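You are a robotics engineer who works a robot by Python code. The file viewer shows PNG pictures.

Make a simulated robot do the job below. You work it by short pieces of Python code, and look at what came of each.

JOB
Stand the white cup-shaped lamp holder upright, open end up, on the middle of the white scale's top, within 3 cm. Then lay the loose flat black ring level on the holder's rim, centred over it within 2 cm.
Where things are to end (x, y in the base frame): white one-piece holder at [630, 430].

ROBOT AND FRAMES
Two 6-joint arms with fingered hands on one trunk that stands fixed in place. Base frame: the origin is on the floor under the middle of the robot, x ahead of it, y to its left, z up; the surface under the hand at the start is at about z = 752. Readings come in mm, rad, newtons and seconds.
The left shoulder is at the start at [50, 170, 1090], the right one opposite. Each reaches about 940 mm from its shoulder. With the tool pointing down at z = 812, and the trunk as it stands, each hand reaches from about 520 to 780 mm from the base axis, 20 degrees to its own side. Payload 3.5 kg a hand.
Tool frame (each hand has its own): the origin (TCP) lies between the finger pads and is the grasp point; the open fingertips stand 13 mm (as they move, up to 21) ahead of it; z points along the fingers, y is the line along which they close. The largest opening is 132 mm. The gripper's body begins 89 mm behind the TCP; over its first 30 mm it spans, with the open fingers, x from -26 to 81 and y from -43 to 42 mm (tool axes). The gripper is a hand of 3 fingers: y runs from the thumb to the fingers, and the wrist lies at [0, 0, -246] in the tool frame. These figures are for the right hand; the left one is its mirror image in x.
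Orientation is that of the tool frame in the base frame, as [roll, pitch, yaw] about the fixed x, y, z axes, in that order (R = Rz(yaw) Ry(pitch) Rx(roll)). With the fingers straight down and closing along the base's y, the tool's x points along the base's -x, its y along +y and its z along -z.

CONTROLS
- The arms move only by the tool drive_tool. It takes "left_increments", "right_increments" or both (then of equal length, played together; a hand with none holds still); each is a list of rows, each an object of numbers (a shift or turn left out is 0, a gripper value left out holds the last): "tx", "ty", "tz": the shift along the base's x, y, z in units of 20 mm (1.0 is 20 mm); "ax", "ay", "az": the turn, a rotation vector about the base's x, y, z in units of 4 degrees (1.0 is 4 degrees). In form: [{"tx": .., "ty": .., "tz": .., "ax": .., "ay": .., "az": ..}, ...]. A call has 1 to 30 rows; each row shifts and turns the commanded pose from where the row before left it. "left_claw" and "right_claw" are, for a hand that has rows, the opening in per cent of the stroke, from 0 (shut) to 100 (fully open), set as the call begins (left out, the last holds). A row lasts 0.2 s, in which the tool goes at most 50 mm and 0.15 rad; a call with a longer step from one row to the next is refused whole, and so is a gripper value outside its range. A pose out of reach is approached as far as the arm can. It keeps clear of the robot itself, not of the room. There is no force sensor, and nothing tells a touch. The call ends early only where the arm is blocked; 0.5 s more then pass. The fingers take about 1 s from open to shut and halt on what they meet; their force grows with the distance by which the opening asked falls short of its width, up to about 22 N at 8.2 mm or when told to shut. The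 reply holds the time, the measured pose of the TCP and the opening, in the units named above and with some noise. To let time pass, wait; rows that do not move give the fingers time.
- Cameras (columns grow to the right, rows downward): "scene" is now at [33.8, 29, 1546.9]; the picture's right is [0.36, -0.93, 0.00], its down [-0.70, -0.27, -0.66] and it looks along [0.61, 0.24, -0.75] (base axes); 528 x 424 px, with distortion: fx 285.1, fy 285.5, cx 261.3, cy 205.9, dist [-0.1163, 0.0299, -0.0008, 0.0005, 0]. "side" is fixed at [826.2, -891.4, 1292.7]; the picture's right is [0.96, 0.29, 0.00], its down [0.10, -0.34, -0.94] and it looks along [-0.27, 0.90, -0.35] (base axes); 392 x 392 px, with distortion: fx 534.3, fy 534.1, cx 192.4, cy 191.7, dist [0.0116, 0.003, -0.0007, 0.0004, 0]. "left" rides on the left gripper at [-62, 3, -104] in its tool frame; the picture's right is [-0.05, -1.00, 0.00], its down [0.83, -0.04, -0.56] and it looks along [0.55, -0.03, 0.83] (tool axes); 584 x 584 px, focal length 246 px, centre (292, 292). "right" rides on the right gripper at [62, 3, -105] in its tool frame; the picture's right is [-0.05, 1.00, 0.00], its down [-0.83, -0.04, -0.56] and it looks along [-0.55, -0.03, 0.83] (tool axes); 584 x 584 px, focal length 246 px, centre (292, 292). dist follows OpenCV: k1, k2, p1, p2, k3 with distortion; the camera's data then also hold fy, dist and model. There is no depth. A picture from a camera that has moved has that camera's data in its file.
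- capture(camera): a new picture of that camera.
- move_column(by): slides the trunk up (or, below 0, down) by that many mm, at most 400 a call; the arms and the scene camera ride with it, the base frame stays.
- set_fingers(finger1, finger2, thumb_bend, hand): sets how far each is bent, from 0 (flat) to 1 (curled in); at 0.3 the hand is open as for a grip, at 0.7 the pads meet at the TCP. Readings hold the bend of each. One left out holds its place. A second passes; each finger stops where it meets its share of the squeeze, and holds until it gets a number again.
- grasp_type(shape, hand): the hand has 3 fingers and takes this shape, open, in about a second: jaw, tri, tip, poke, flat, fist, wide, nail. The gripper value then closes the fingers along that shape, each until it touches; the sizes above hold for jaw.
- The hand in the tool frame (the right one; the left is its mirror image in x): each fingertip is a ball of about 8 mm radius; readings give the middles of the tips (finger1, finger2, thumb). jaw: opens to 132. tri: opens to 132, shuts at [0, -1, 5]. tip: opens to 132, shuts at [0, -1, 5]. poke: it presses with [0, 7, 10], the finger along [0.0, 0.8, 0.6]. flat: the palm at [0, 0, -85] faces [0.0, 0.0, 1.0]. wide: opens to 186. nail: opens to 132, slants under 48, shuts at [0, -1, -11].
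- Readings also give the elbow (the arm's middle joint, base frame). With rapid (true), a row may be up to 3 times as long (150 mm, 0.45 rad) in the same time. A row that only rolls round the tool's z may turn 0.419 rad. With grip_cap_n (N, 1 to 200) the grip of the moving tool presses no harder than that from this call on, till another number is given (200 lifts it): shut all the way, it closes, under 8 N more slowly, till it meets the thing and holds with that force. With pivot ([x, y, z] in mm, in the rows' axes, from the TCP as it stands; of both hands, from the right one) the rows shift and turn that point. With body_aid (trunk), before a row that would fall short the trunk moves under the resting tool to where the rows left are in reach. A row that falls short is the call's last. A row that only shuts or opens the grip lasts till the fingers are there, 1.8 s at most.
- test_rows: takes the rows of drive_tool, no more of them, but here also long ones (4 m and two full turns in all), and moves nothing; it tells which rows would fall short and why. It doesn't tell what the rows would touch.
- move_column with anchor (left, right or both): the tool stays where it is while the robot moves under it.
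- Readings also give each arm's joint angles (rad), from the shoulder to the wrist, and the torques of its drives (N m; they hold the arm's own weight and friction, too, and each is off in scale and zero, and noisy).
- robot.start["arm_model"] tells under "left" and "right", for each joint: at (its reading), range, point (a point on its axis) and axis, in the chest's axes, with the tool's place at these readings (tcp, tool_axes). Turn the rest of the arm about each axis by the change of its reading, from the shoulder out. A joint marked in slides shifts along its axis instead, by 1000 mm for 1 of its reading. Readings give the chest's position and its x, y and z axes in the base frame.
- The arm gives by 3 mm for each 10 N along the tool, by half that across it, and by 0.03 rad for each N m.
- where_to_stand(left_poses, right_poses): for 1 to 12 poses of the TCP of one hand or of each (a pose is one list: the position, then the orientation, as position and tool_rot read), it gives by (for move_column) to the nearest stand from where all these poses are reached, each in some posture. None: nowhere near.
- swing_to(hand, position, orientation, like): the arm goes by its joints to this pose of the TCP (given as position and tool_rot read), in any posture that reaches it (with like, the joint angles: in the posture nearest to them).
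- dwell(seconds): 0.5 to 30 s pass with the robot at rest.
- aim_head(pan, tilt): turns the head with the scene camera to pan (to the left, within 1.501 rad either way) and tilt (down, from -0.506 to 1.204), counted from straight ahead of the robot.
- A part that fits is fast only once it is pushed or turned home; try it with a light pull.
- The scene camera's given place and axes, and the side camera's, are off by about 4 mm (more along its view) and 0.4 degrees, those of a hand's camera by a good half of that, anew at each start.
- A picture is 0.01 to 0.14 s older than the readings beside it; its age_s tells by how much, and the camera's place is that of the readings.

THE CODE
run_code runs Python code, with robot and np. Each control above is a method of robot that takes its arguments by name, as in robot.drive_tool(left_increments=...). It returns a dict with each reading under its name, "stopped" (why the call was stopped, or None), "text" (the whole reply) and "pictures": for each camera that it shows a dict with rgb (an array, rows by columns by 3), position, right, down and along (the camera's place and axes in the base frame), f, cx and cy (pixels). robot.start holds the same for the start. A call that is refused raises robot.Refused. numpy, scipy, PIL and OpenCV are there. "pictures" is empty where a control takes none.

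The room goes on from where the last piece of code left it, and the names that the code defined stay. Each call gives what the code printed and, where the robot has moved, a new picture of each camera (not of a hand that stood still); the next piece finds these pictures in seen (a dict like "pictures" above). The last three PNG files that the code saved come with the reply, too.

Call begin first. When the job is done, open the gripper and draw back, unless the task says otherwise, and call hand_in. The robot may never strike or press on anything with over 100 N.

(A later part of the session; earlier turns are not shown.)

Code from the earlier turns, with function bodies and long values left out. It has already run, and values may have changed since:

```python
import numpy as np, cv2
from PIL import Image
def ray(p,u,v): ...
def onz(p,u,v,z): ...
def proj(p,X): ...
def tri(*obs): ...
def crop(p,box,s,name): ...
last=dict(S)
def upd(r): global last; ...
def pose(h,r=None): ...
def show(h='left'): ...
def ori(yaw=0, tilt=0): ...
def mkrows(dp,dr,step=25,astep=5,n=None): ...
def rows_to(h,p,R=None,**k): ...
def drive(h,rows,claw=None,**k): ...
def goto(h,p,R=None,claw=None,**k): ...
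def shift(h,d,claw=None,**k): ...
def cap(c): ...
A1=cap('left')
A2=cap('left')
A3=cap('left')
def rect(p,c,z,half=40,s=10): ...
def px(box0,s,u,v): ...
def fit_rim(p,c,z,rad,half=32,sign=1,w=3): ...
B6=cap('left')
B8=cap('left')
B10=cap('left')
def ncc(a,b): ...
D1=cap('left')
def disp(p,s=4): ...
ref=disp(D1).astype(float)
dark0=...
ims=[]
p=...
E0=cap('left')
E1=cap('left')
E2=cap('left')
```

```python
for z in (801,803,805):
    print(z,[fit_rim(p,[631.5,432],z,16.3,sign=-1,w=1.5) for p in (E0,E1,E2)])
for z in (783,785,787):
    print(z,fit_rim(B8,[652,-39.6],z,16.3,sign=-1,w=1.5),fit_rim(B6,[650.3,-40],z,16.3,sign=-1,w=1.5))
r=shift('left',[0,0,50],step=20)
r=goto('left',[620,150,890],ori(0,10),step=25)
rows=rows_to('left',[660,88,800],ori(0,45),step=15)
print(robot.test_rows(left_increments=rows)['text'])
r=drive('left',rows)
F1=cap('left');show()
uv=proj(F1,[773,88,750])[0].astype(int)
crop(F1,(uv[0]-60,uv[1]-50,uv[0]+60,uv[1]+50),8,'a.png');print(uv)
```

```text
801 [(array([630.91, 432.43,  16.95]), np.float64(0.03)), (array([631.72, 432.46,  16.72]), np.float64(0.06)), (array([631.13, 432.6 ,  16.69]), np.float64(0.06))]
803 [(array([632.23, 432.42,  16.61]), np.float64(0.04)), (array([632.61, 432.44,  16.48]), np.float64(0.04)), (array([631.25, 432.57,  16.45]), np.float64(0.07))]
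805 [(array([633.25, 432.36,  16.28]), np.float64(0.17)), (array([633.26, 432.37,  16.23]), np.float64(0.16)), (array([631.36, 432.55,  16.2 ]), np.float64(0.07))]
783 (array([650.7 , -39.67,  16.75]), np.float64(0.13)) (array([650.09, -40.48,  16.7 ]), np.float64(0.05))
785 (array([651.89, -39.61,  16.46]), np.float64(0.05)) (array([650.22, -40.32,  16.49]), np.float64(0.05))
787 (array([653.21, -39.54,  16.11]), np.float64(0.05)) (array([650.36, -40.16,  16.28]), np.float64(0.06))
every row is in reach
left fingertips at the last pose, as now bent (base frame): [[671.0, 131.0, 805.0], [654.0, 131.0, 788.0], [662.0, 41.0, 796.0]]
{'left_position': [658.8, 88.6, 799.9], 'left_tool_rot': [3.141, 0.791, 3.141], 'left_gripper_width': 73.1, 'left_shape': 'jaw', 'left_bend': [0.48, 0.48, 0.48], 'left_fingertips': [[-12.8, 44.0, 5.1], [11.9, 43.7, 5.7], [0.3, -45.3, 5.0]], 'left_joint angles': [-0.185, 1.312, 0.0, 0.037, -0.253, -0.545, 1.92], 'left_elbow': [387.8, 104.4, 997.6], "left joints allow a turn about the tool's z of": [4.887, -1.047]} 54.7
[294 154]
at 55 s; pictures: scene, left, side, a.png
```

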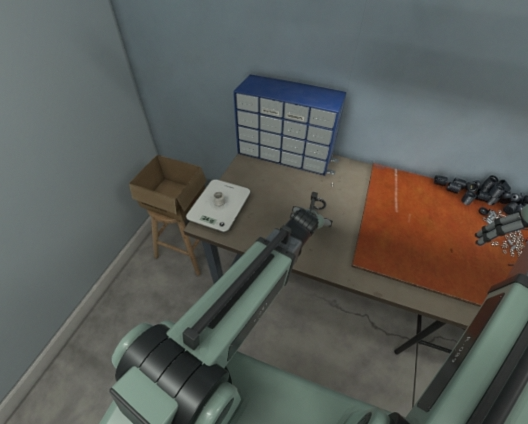

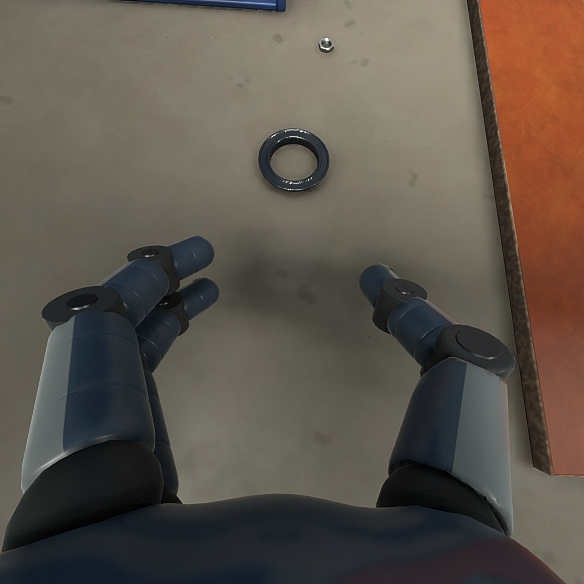

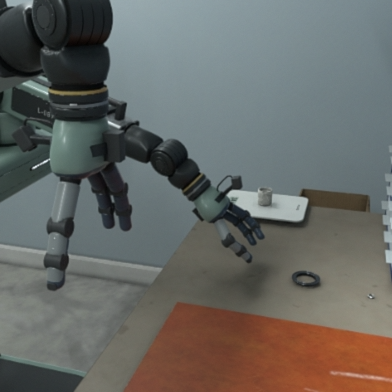

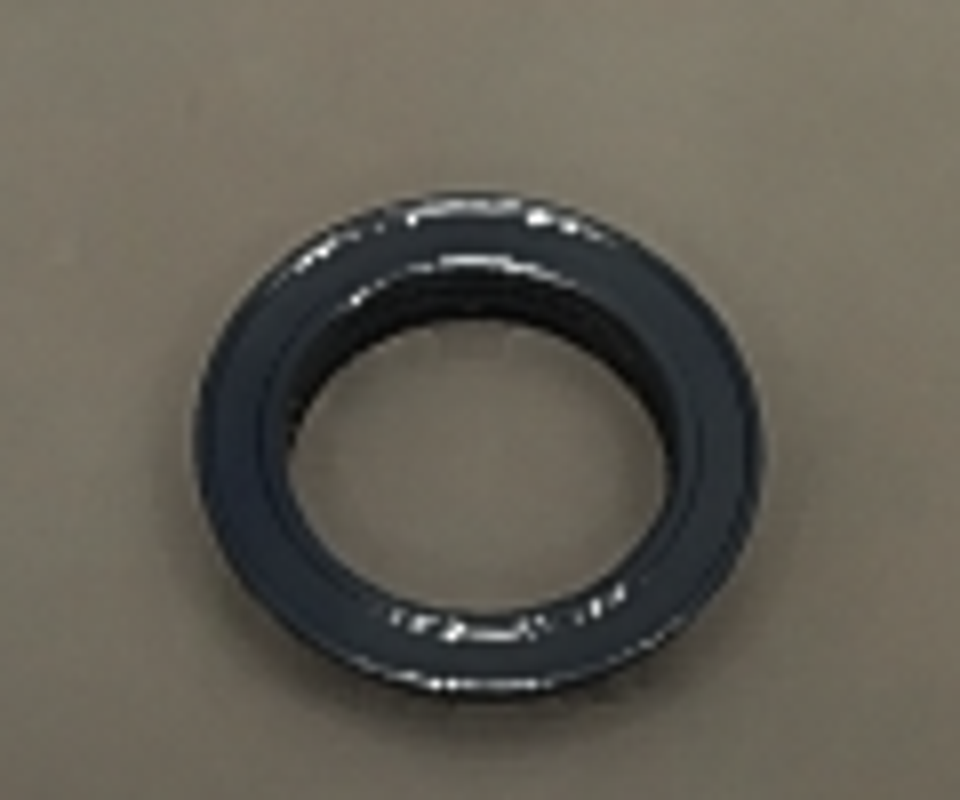

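```python
bF=(234,104)
def onx(p,u,v,x):
    o,d=ray(p,u,v);return o+d*(x-o[0])/d[0]
for name,q,x in [('far outer',(480,190),773.5+28),('far inner top',(478,262),773.5+19.5),('far inner bottom',(478,320),773.5+18.7),('near inner',(482,612),773.5-18.7),('near outer',(484,700),773.5-28)]:
    print(name,onx(F1,*px(bF,8,*q),x).round(1))
for z in (749,751,753,755):
    print(z,[fit_rim(p,[773.3,88.4],z,28,half=36,sign=-1,w=2.5) for p in (A1,A2,A3,F1)])
Image.fromarray(rect(F1,[773.5,88.4],753,40,10)).save('a.png')
st=np.mean([cap('side')['rgb'].astype(float) for _ in range(8)],0)
st=(255*(st/255)**.6).clip(0,255)
crop({'rgb':st},(282,262,332,297),18,'b.png')
crop({'rgb':(255*(B10['rgb']/255.)**.6)},(0,0,100,60),9,'c.png')
```

```text
far outer [801.5  89.7 747. ]
far inner top [793.   89.6 746.8]
far inner bottom [792.2  89.3 740.3]
near inner [754.8  87.7 744.3]
near outer [745.5  87.2 743.7]
749 [(array([772.34,  88.38,  26.43]), np.float64(0.31)), (array([772.35,  88.53,  27.07]), np.float64(0.1)), (array([772.69,  88.45,  28.15]), np.float64(0.19)), (array([771.42,  88.65,  27.65]), np.float64(0.17))]
751 [(array([772.51,  88.29,  26.27]), np.float64(0.4)), (array([772.59,  88.55,  26.8 ]), np.float64(0.09)), (array([772.97,  88.62,  27.41]), np.float64(0.33)), (array([771.95,  88.5 ,  29.08]), np.float64(0.88))]
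753 [(array([773.43,  88.75,  26.8 ]), np.float64(0.51)), (array([772.86,  88.55,  26.5 ]), np.float64(0.09)), (array([772.48,  88.54,  27.05]), np.float64(0.14)), (array([773.62,  88.25,  26.33]), np.float64(0.78))]
755 [(array([773.52,  88.8 ,  26.61]), np.float64(0.51)), (array([773.14,  88.54,  26.19]), np.float64(0.08)), (array([772.04,  88.51,  26.77]), np.float64(0.13)), (array([772.98,  88.23,  27.18]), np.float64(1.15))]
at 55 s; pictures: a.png, b.png, c.png
```

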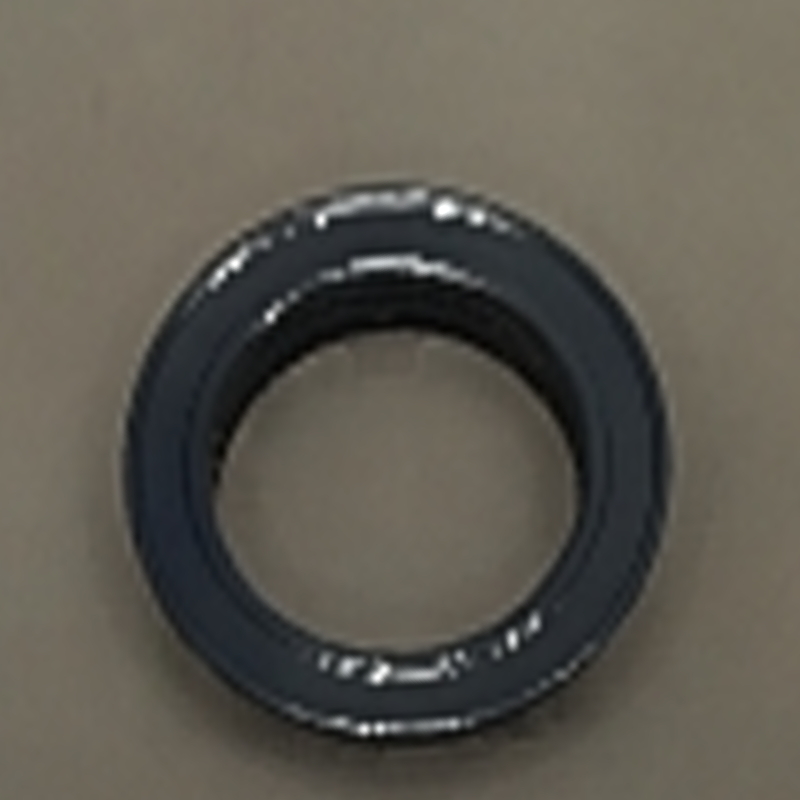

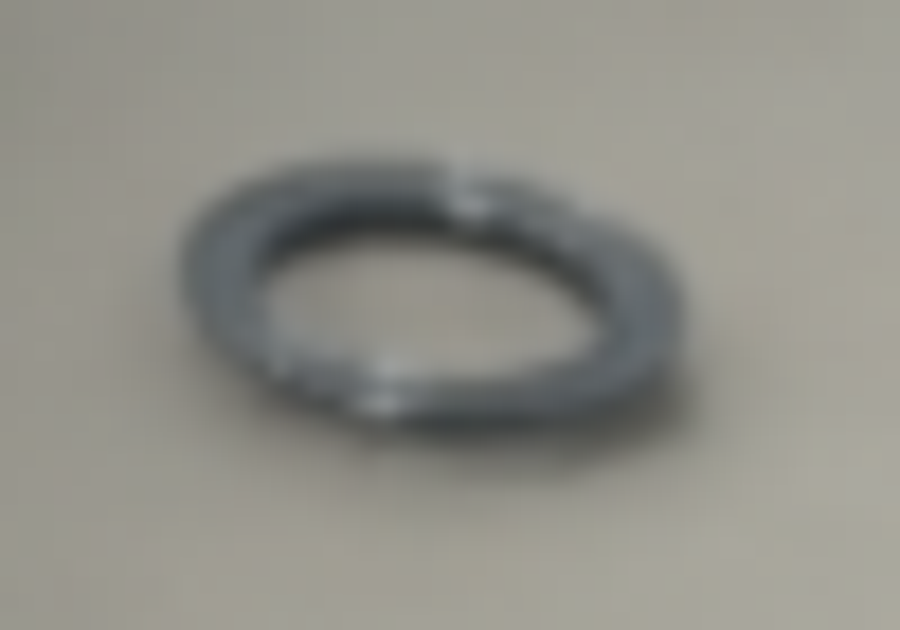

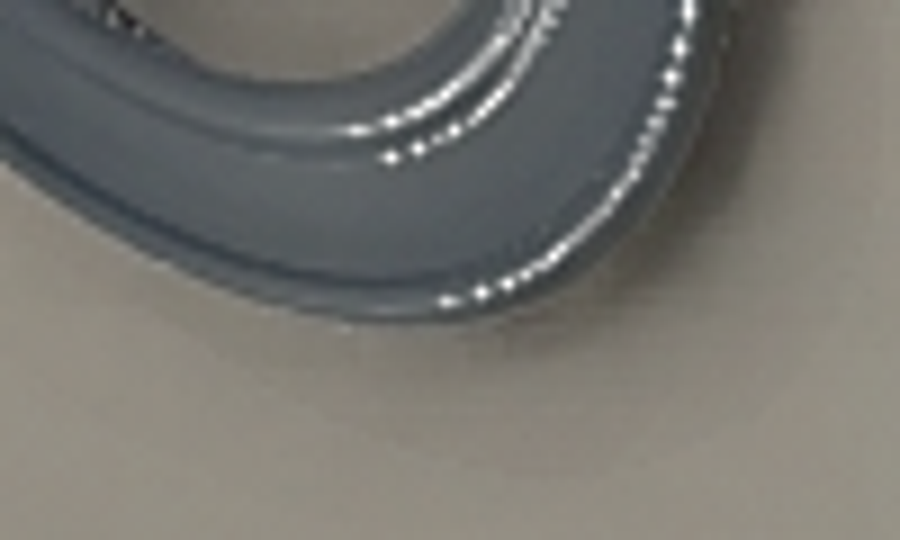

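```python
r=goto('left',[700,88,880],ori(0,10),step=15,claw=60)
r=upd(robot.move_column(by=-75))
print(last['chest position'],last['left_position'],last['right_position'])
for t in (6,6.5,7,7.5,8,9):
    print(t,robot.test_rows(left_increments=rows_to('left',[772,86.5,759],ori(0,t),n=1))['text'])
```

```text
[0.8, -0.3, 1014.4] [701.5, 87.9, 804.4] [561.8, -399.5, 946.7]
6 left hand would fall short: row 1 (row 1: joint 3 at its end (1 is at the shoulder); short by 4.0 mm and 0.0 rad; no clear posture reaches the last pose from here; it does with the tool turned by [0.0, -0.262, 0.0] rad about the base axes; with body_aid the robot looks for a place from which the rows are in reach)
left fingertips at the last pose, as now bent (base frame): [[783.0, 133.0, 756.0], [760.0, 133.0, 753.0], [771.0, 38.0, 755.0]]
6.5 every row is in reach
left fingertips at the last pose, as now bent (base frame): [[783.0, 133.0, 756.0], [760.0, 133.0, 753.0], [771.0, 38.0, 755.0]]
7 every row is in reach
left fingertips at the last pose, as now bent (base frame): [[783.0, 133.0, 756.0], [760.0, 133.0, 753.0], [771.0, 38.0, 755.0]]
7.5 every row is in reach
left fingertips at the last pose, as now bent (base frame): [[783.0, 133.0, 756.0], [760.0, 133.0, 753.0], [771.0, 38.0, 755.0]]
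8 every row is in reach
left fingertips at the last pose, as now bent (base frame): [[784.0, 133.0, 756.0], [760.0, 133.0, 753.0], [771.0, 38.0, 755.0]]
9 every row is in reach
left fingertips at the last pose, as now bent (base frame): [[784.0, 133.0, 756.0], [760.0, 133.0, 753.0], [772.0, 38.0, 755.0]]
at 58 s; pictures: scene, right, left, side
```

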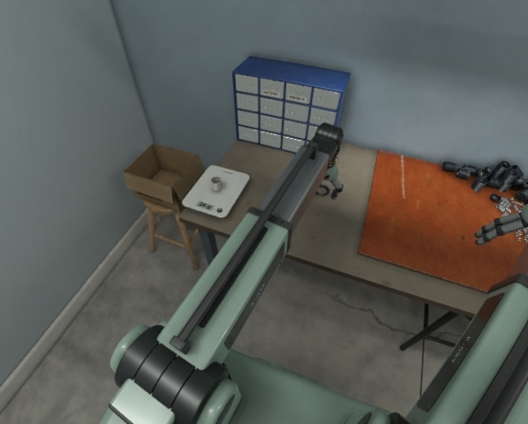

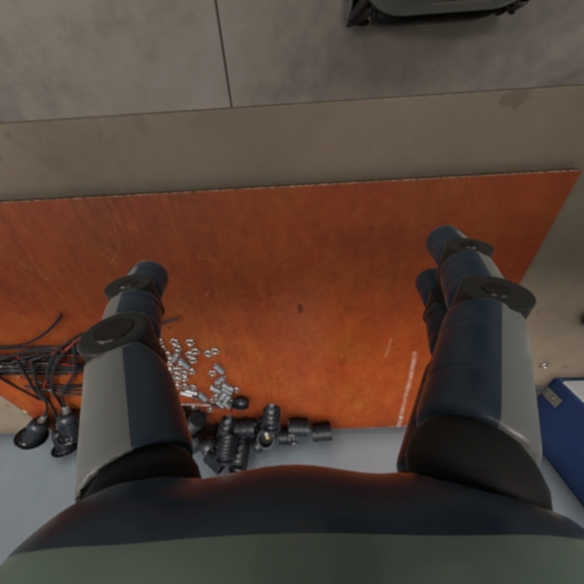

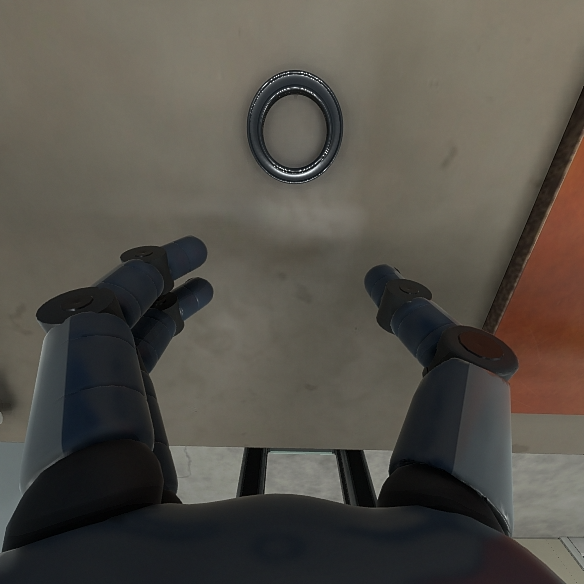

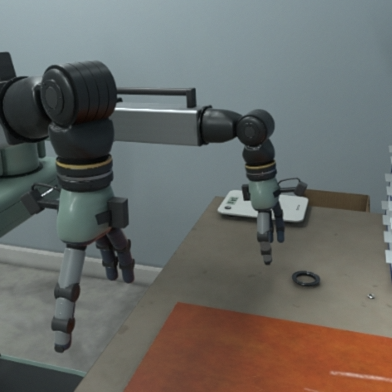

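```python
G0=cap('left')
print([fit_rim(G0,[773,88.4],z,27.5,half=36,sign=-1,w=2.5) for z in (749,751)])
r=goto('left',[772,86.5,800],ori(0,7.6),step=15)
r=drive('left',[{}]*3)
r=goto('left',[772,86.5,769],step=8)
r=drive('left',[{}]*3)
show()
G1=cap('left')
print([fit_rim(G1,[773,88.4],z,27.5,half=36,sign=-1,w=2.5) for z in (749,751)])
crop(G1,(170,190,410,390),4,'a.png')
crop(cap('side'),(265,230,345,300),10,'b.png')
```

```text
[(array([773.66,  89.14,  27.82]), np.float64(0.3)), (array([772.5 ,  88.95,  26.76]), np.float64(0.16))]
{'left_position': [771.3, 86.5, 769.6], 'left_tool_rot': [3.14, 0.131, 3.14], 'left_gripper_width': 78.4, 'left_shape': 'jaw', 'left_bend': [0.46, 0.46, 0.47], 'left_fingertips': [[-12.4, 46.8, 5.0], [12.4, 47.2, 4.9], [-0.1, -47.8, 5.5]], 'left_joint angles': [-0.122, 1.571, 0.0, 0.274, -0.017, -1.44, 1.693], 'left_elbow': [638.9, 96.8, 1013.3], "left joints allow a turn about the tool's z of": [4.712, -1.222]} 62.6
[(array([772.46,  88.52,  27.38]), np.float64(0.08)), (array([773.14,  88.51,  26.97]), np.float64(0.08))]
at 63 s; pictures: scene, left, side, a.png, b.png
```

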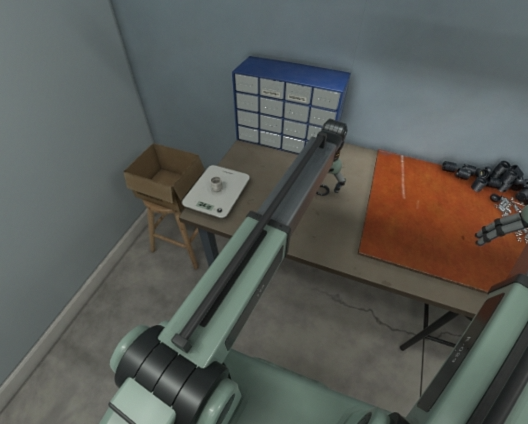

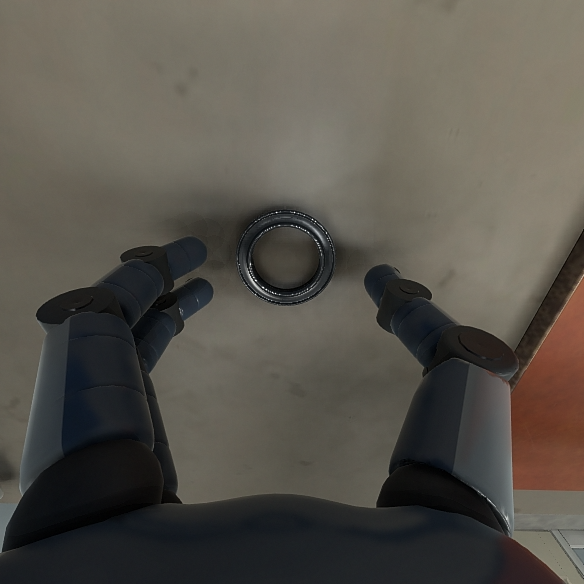

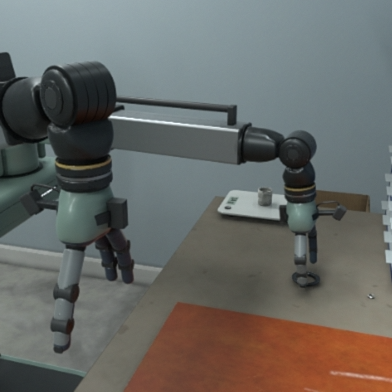

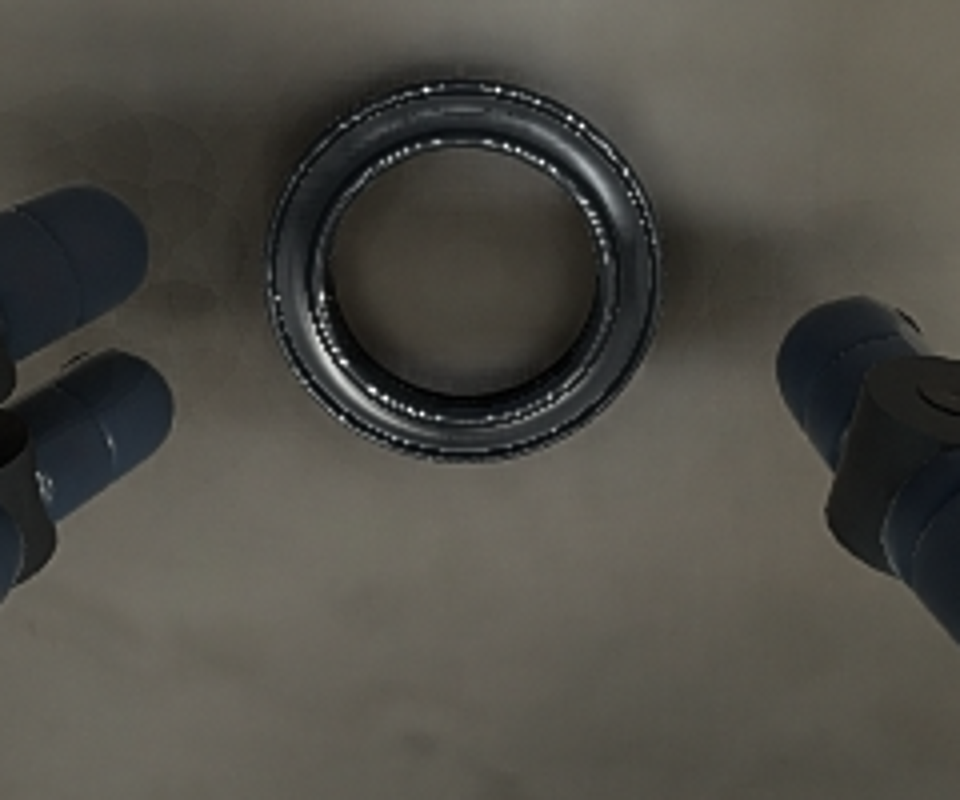

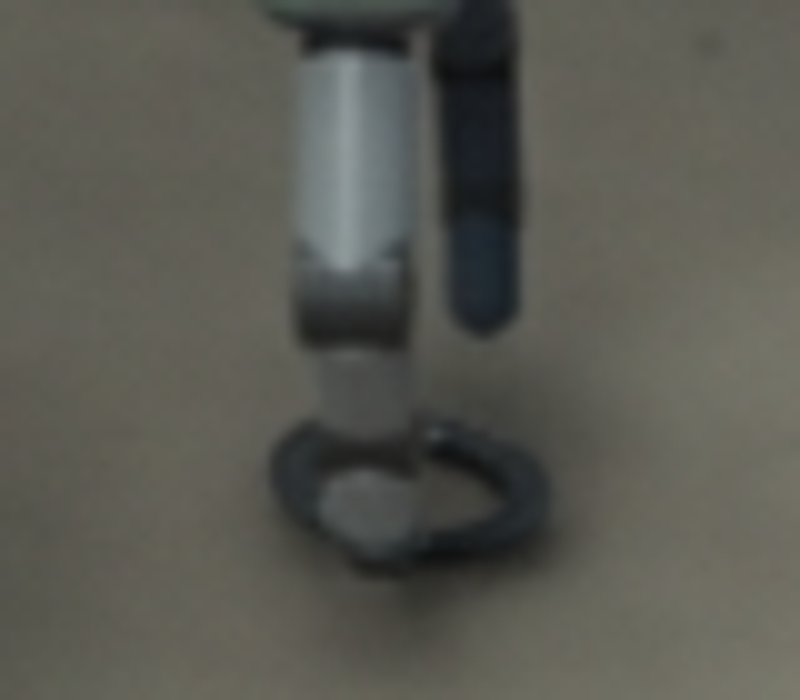

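```python
r=drive('left',mkrows([0.5,0.5,-5],[0,0,0],n=2)+[{}]*2,claw=51)
def st():
    print(last['left_position'],last['left_tool_rot'],last['left_joint torques'],last['left_fingertips'])
st()
for i in range(6):
    r=drive('left',mkrows([0,0,-1],[0,0,0])+[{}]*2);st()
G2=cap('left')
crop(G2,(170,190,410,390),4,'a.png')
print([fit_rim(G2,[773,88.4],z,27.5,half=36,sign=-1,w=2.5) for z in (749,751)])
```

```text
[772.6, 85.1, 762.7] [3.14, 0.131, 3.14] [-0.55, 17.47, 0.14, -0.5, -0.14, 0.03, 0.06] [[-12.4, 40.1, 5.3], [11.9, 39.3, 4.8], [0.2, -39.7, 4.6]]
[770.6, 86.2, 763.5] [3.14, 0.131, 3.14] [-0.52, 17.31, 0.43, -0.33, -0.14, -0.03, 0.09] [[-12.0, 41.1, 4.9], [11.9, 40.2, 4.5], [-0.9, -42.5, 4.7]]
[772.3, 85.9, 763.1] [3.14, 0.131, 3.14] [0.23, 17.63, -0.06, -0.46, -0.07, -0.02, 0.01] [[-12.0, 41.1, 4.9], [11.9, 40.2, 4.5], [-0.9, -42.5, 4.7]]
[771.5, 86.7, 761.8] [3.14, 0.131, 3.14] [-0.39, 17.4, 0.34, -0.11, -0.13, 0.08, -0.04] [[-12.0, 41.1, 4.9], [11.9, 40.2, 4.5], [-0.9, -42.5, 4.7]]
[772.7, 87.4, 760.7] [3.14, 0.131, 3.14] [-0.56, 17.48, -0.3, -0.46, -0.12, 0.11, 0.0] [[-12.0, 41.1, 4.9], [11.9, 40.2, 4.5], [-0.9, -42.5, 4.7]]
[772.3, 85.4, 759.6] [3.14, 0.131, 3.14] [-0.43, 17.62, 0.15, 0.32, -0.03, 0.06, -0.01] [[-12.0, 41.1, 4.9], [11.9, 40.2, 4.5], [-0.9, -42.5, 4.7]]
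[771.4, 85.5, 758.3] [3.14, 0.131, 3.14] [-0.33, 17.48, -0.27, -0.42, -0.09, 0.05, 0.03] [[-12.0, 41.1, 4.9], [11.9, 40.2, 4.5], [-0.9, -42.5, 4.7]]
[(array([773.08,  89.47,  27.09]), np.float64(0.06)), (array([773.85,  89.41,  26.65]), np.float64(0.07))]
at 68 s; pictures: scene, left, side, a.png
```

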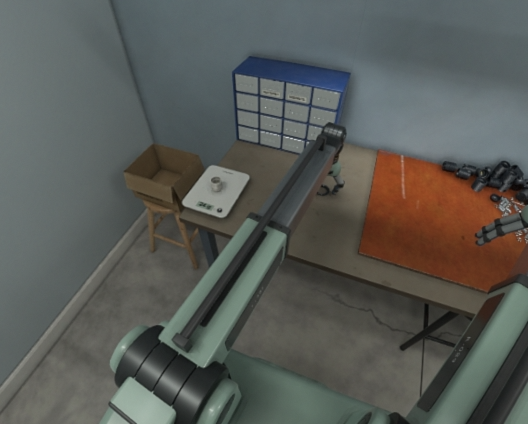

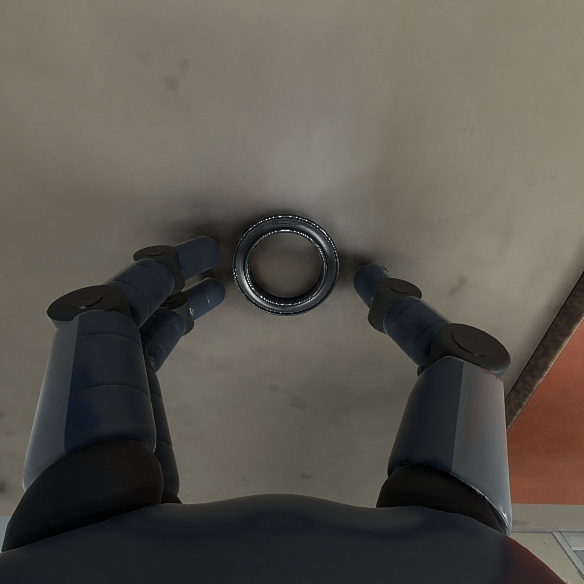

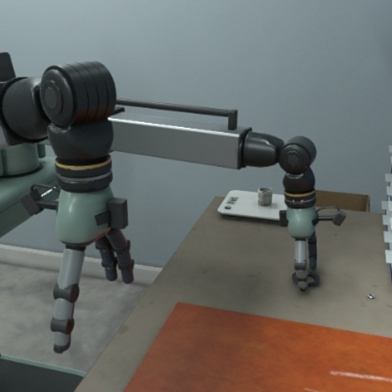

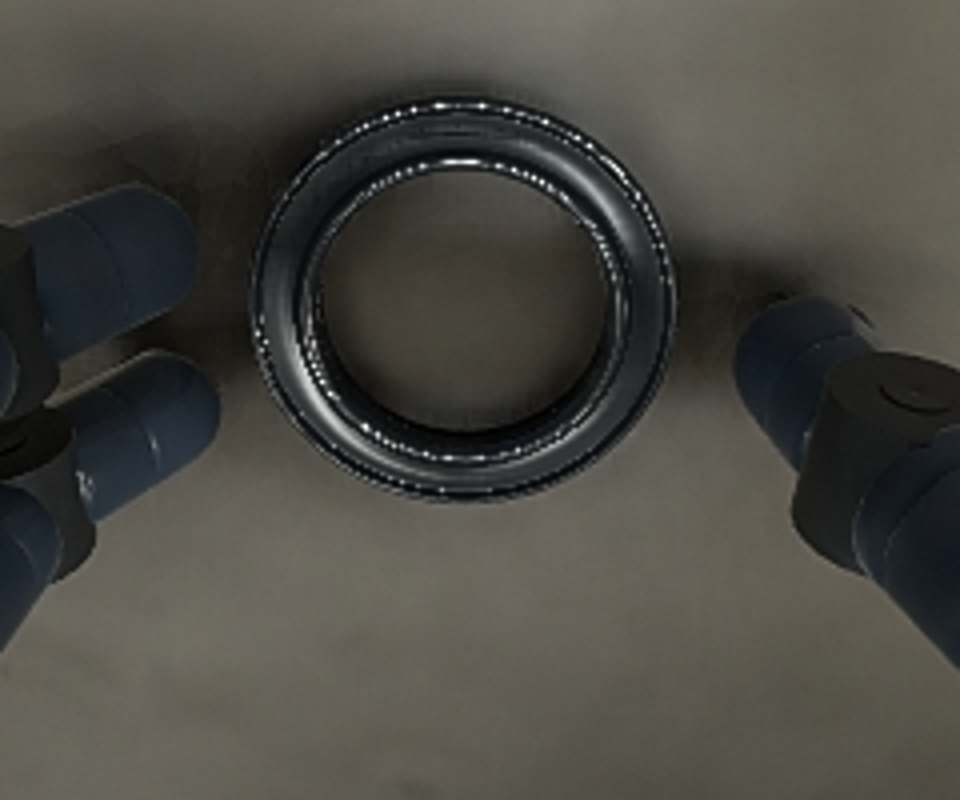

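```python
for i in range(5):
    r=drive('left',mkrows([0,0,-1],[0,0,0])+[{}]*2);st()
    if last['left_joint torques'][1]<16.5:break
G3=cap('left')
crop(G3,(170,190,410,390),4,'a.png')
print([fit_rim(G3,[773,88.4],z,27.5,half=36,sign=-1,w=2.5) for z in (749,751)])
```

```text
[770.4, 86.1, 756.7] [3.14, 0.131, 3.14] [-0.8, 17.5, -0.33, -0.06, -0.11, 0.09, 0.04] [[-12.0, 41.1, 4.9], [11.9, 40.2, 4.5], [-0.9, -42.5, 4.7]]
[770.4, 86.0, 756.7] [3.139, 0.131, 3.14] [-0.54, 17.32, -0.31, -0.41, -0.13, 0.08, 0.02] [[-12.0, 41.1, 4.9], [12.7, 41.9, 4.9], [-0.9, -42.5, 4.7]]
[770.4, 86.5, 756.4] [3.139, 0.131, 3.14] [-0.51, 15.37, -0.11, -0.66, -0.17, -0.09, 0.06] [[-12.0, 41.1, 4.9], [11.8, 40.9, 5.2], [-0.9, -42.5, 4.7]]
[(array([772.34,  87.88,  27.15]), np.float64(0.07)), (array([773.14,  87.82,  26.69]), np.float64(0.08))]
at 70 s; pictures: scene, side, a.png
```

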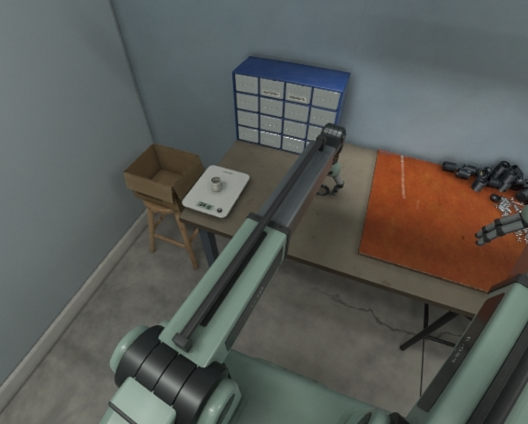

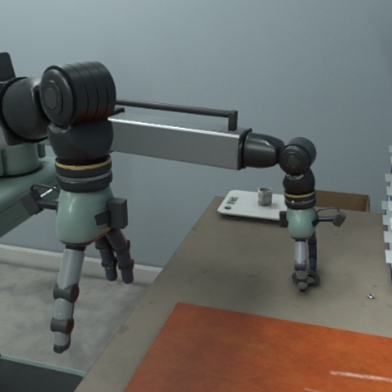

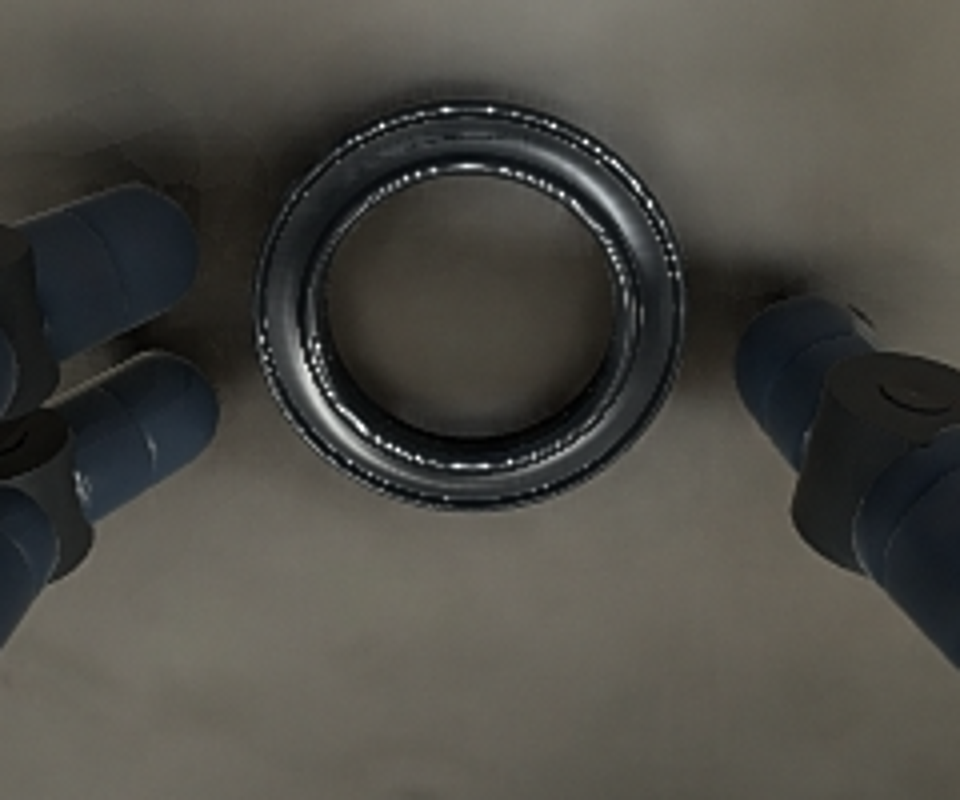

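```python
r=drive('left',mkrows([0.7,0,1],[0,0,0])+[{}]*2);st()
r=drive('left',[{}],claw=0,grip_cap_n=4)
r=drive('left',[{}]*4);st();print(last['left_gripper_width'])
G4=cap('left')
crop(G4,(170,190,410,390),4,'a.png')
crop(cap('side'),(265,230,345,300),10,'b.png')
```

```text
[772.9, 86.0, 756.3] [3.139, 0.131, 3.14] [-0.04, 17.96, -0.08, -0.62, 0.0, 0.2, -0.02] [[-12.0, 41.1, 4.9], [12.0, 42.6, 4.8], [-0.9, -42.5, 4.7]]
[773.3, 86.1, 757.1] [3.139, 0.131, 3.14] [-0.64, 16.01, 0.0, -0.33, -0.11, -0.06, -0.05] [[-12.7, 31.0, 5.5], [12.0, 32.7, 5.1], [-0.1, -32.5, 4.1]]
48.1
at 73 s; pictures: scene, left, side, a.png, b.png
```

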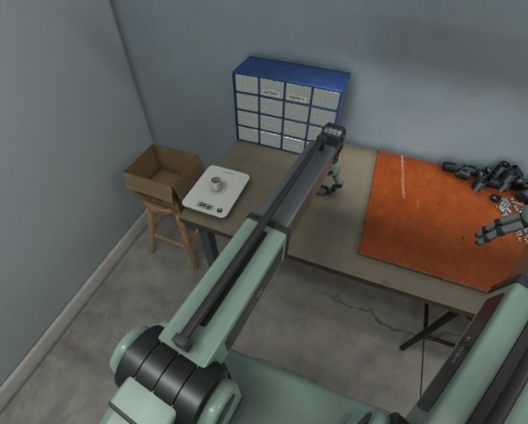

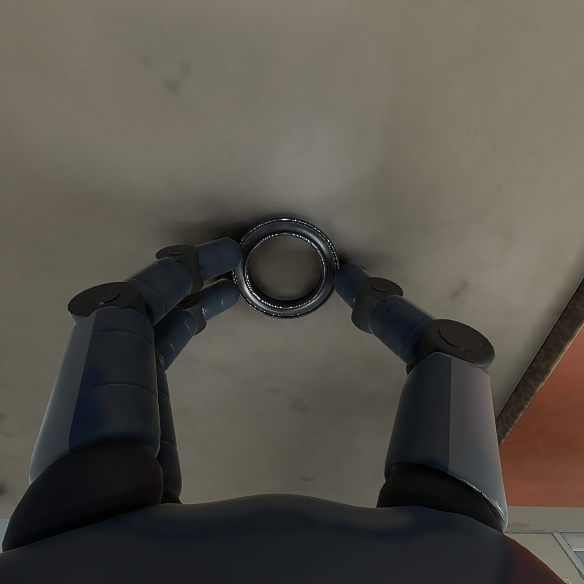

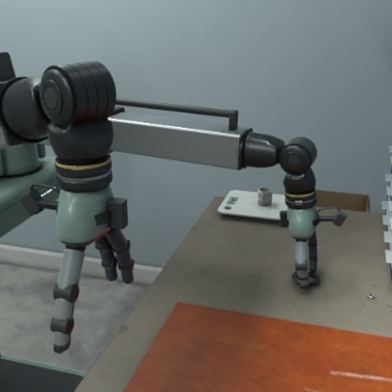

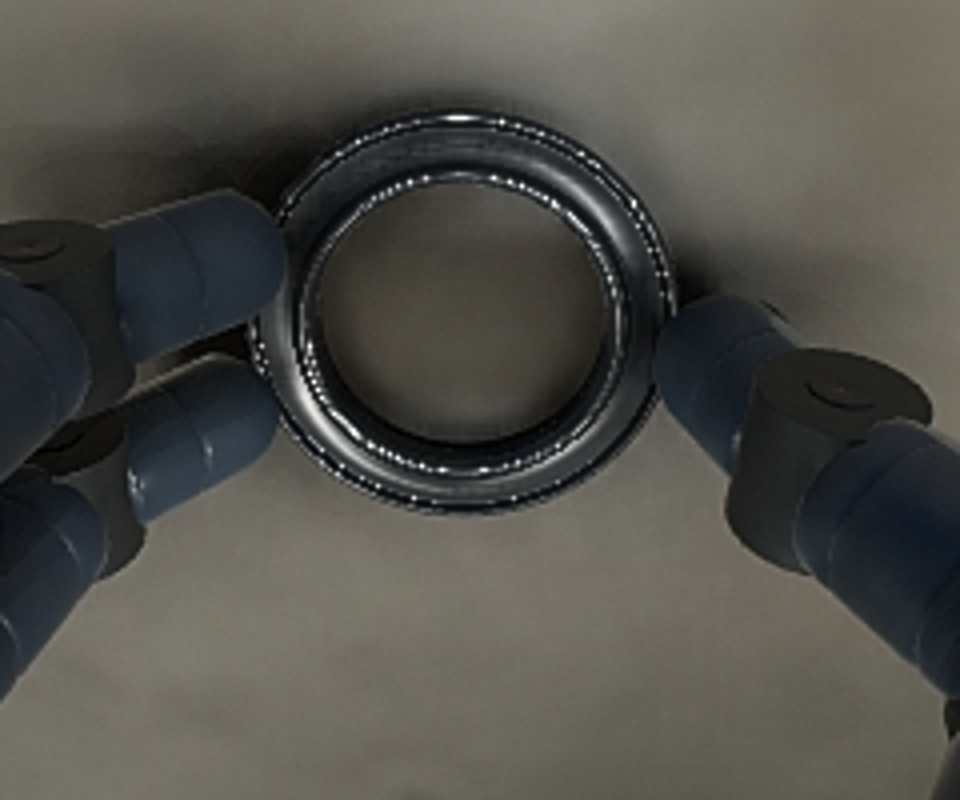

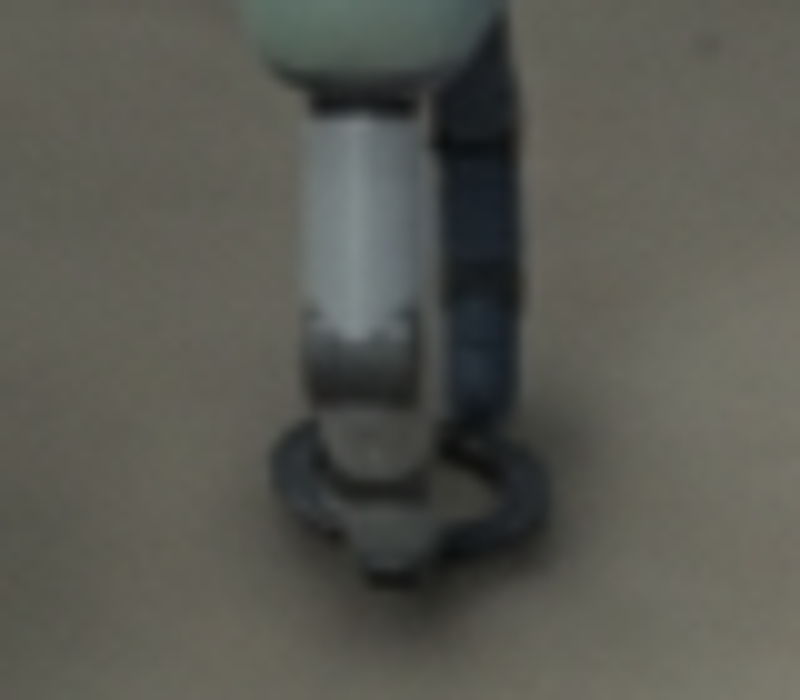

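```python
r=drive('left',mkrows([0,0,6],[0,0,0],n=4)+[{}]*3);st();print(last['left_gripper_width'])
G5=cap('left')
crop(G5,(170,190,410,390),4,'a.png')
crop(cap('side'),(265,230,345,300),10,'b.png')
```

```text
[772.6, 84.6, 763.0] [3.14, 0.131, 3.14] [-0.86, 16.03, -0.11, 0.25, -0.17, -0.03, 0.0] [[-12.2, 18.6, 4.9], [12.8, 27.5, 6.0], [0.8, -20.0, 4.2]]
24.1
at 75 s; pictures: scene, left, side, a.png, b.png
```

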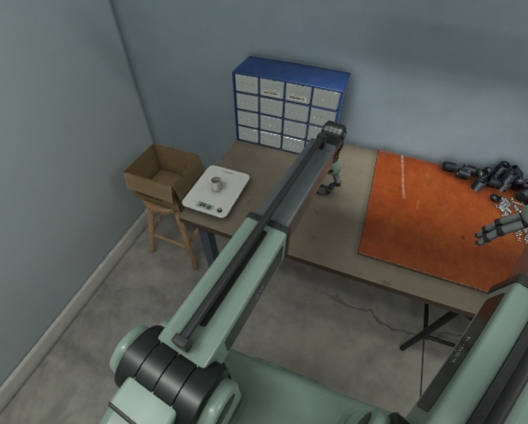

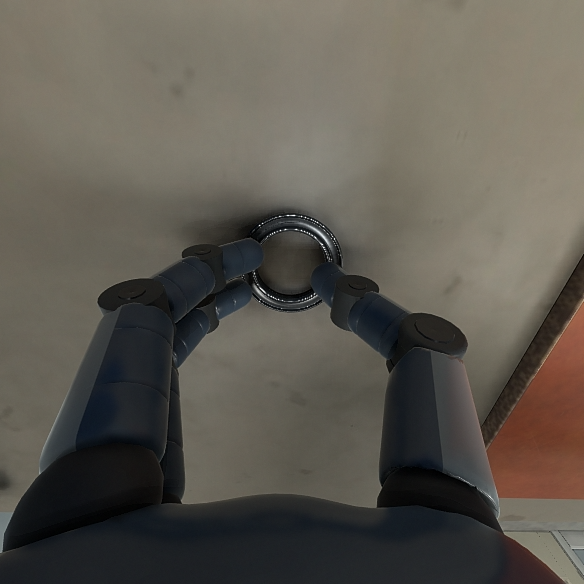

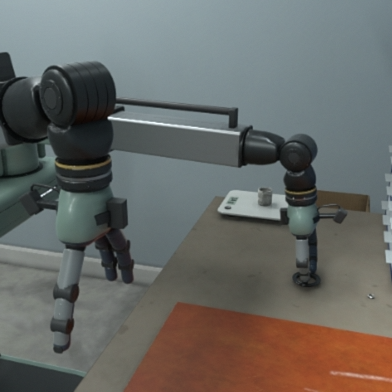

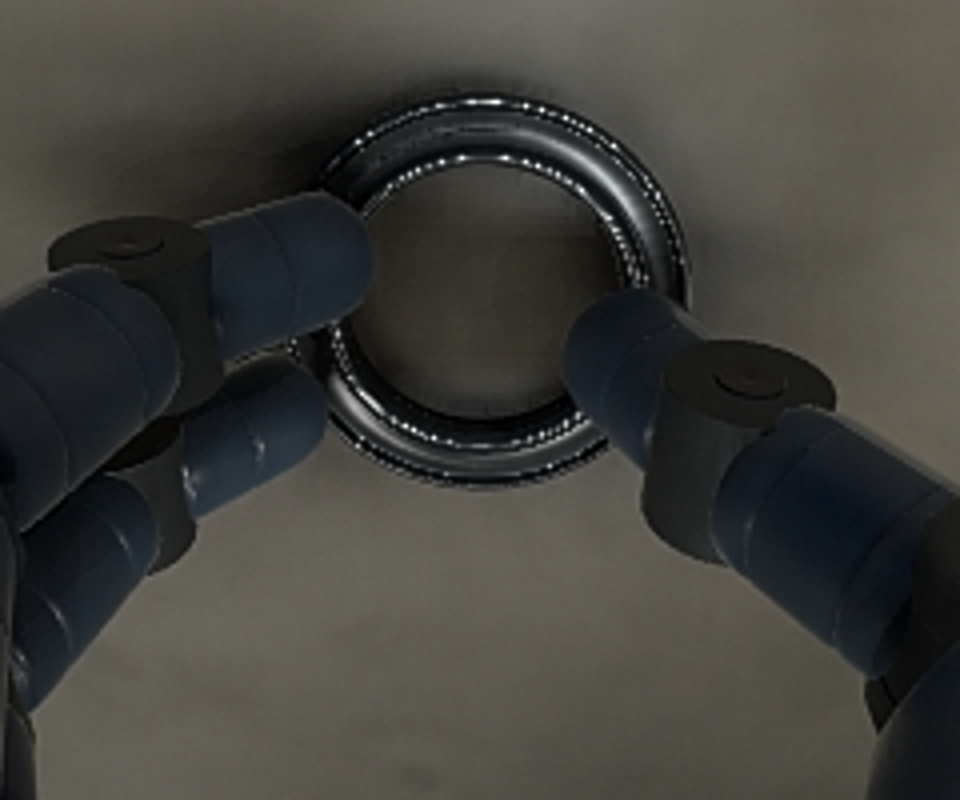

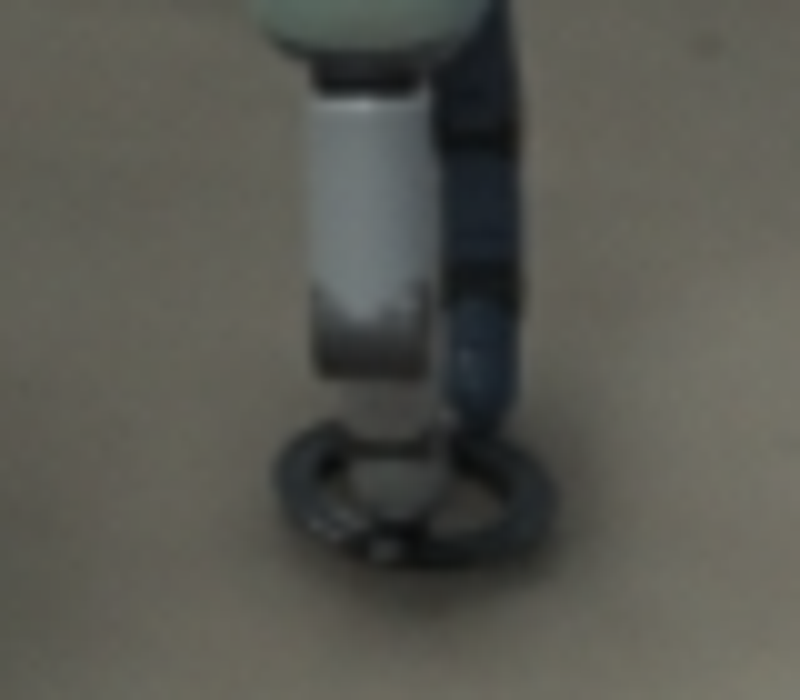

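```python
r=drive('left',mkrows([0,0,8],[0,0,0],n=3),claw=25)
r=goto('left',[720,88,820],ori(0,0),claw=50,step=12)
H0=cap('left')
print([fit_rim(H0,[773,86],z,27.5,half=36,sign=-1,w=3.5) for z in (749,751)])
r=upd(robot.grasp_type(shape='nail',hand='left'))
show()
ims=[];ims2=[]
for c in (55,45,38,30,15):
    r=drive('left',[{}],claw=c,grip_cap_n=20);r=drive('left',[{}]*3)
    print(c,last['left_gripper_width'],last['left_fingertips'],last['left_bend'])
    ims.append(cap('left')['rgb'][200:360,120:460])
Image.fromarray(np.vstack(ims)).resize((680,1600),Image.BICUBIC).save('a.png')
```

```text
[(array([772.39,  84.71,  26.4 ]), np.float64(0.64)), (array([772.79,  84.77,  26.19]), np.float64(0.79))]
{'left_position': [721.3, 86.3, 818.3], 'left_tool_rot': [-3.135, 0.001, 3.14], 'left_gripper_width': 131.3, 'left_shape': 'nail', 'left_bend': [0.31, 0.3, 0.32], 'left_fingertips': [[-12.4, 73.5, 6.3], [11.8, 73.3, 6.1], [-0.1, -72.9, 4.9]], 'left_joint angles': [-0.12, 1.646, 0.0, 0.258, 0.007, -1.646, 1.689], 'left_elbow': [622.1, 101.4, 1058.1]} 78.6
55 73.8 [[-11.6, 44.4, 4.7], [12.2, 44.1, 4.9], [0.2, -44.5, 5.1]] [0.48, 0.48, 0.49]
45 59.6 [[-12.2, 37.3, -3.2], [12.7, 38.0, -2.8], [-1.1, -39.0, -3.6]] [0.54, 0.54, 0.42]
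38 50.0 [[-12.5, 33.1, -9.3], [11.9, 32.3, -9.5], [-0.2, -34.6, -9.7]] [0.58, 0.58, 0.42]
30 40.2 [[-12.1, 28.2, -11.1], [11.6, 27.3, -11.1], [-1.1, -28.6, -11.6]] [0.62, 0.62, 0.46]
15 20.5 [[-11.3, 17.6, -10.7], [11.9, 18.0, -10.1], [-0.5, -18.4, -12.1]] [0.7, 0.7, 0.53]
at 89 s; pictures: scene, left, side, a.png
```

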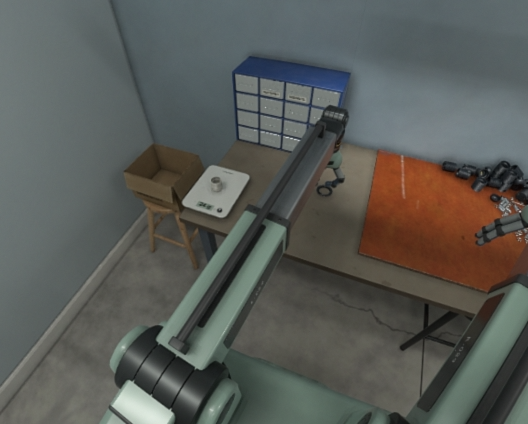

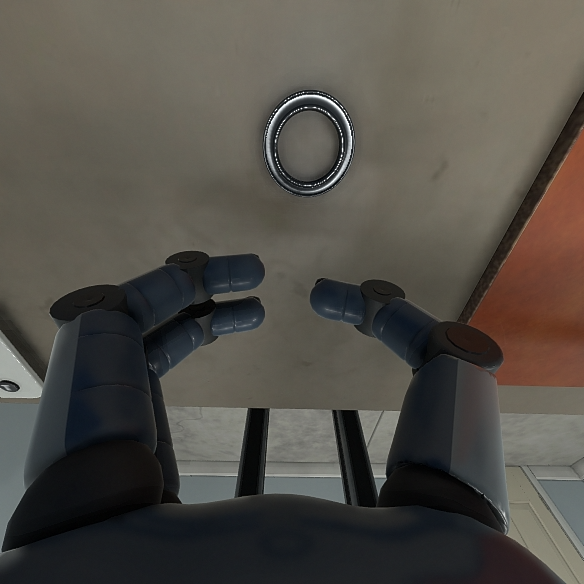

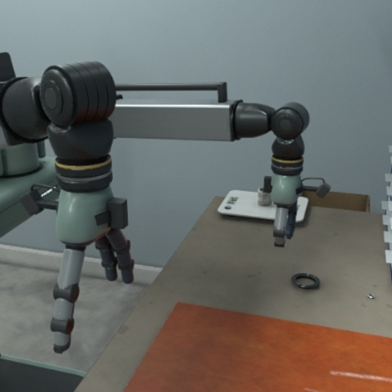

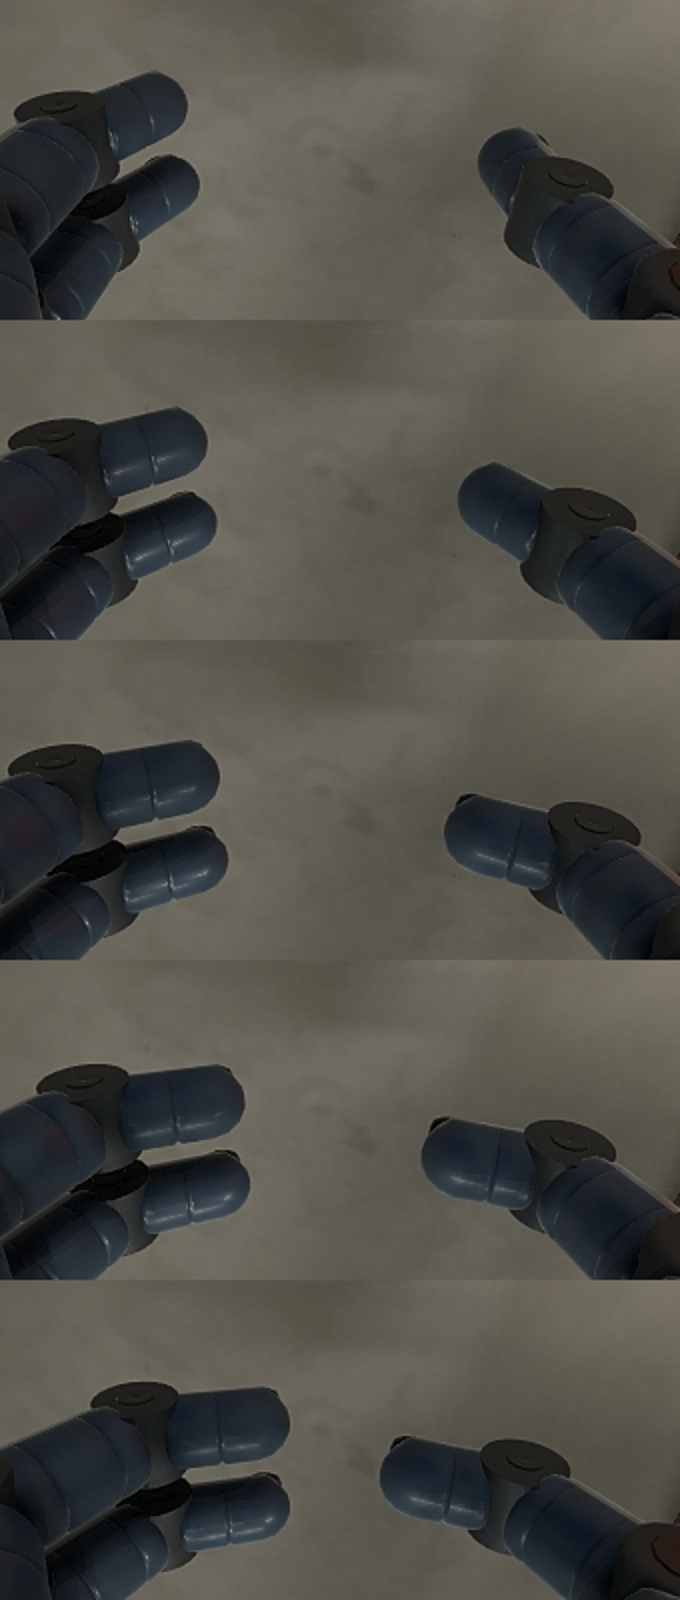

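```python
r=upd(robot.grasp_type(shape='jaw',hand='left'))
r=drive('left',[{}]*4,claw=54)
r=goto('left',[772,84,800],ori(0,7.6),step=15)
r=drive('left',[{}]*3)
r=goto('left',[772,84,769],step=8)
r=drive('left',[{}]*3);st()
H1=cap('left')
print([fit_rim(H1,[773,85],z,27.3,half=36,sign=-1,w=2.5) for z in (749,751)])
crop(H1,(170,190,410,390),4,'a.png')
```

```text
[771.9, 84.1, 768.6] [3.138, 0.133, 3.14] [-0.32, 17.75, 0.04, -0.03, -0.03, 0.02, -0.07] [[-12.3, 43.0, 5.1], [11.7, 43.4, 5.5], [0.2, -44.1, 4.4]]
[(array([773.22,  85.6 ,  26.27]), np.float64(0.94)), (array([773.51,  83.42,  26.71]), np.float64(1.13))]
at 96 s; pictures: scene, left, side, a.png
```

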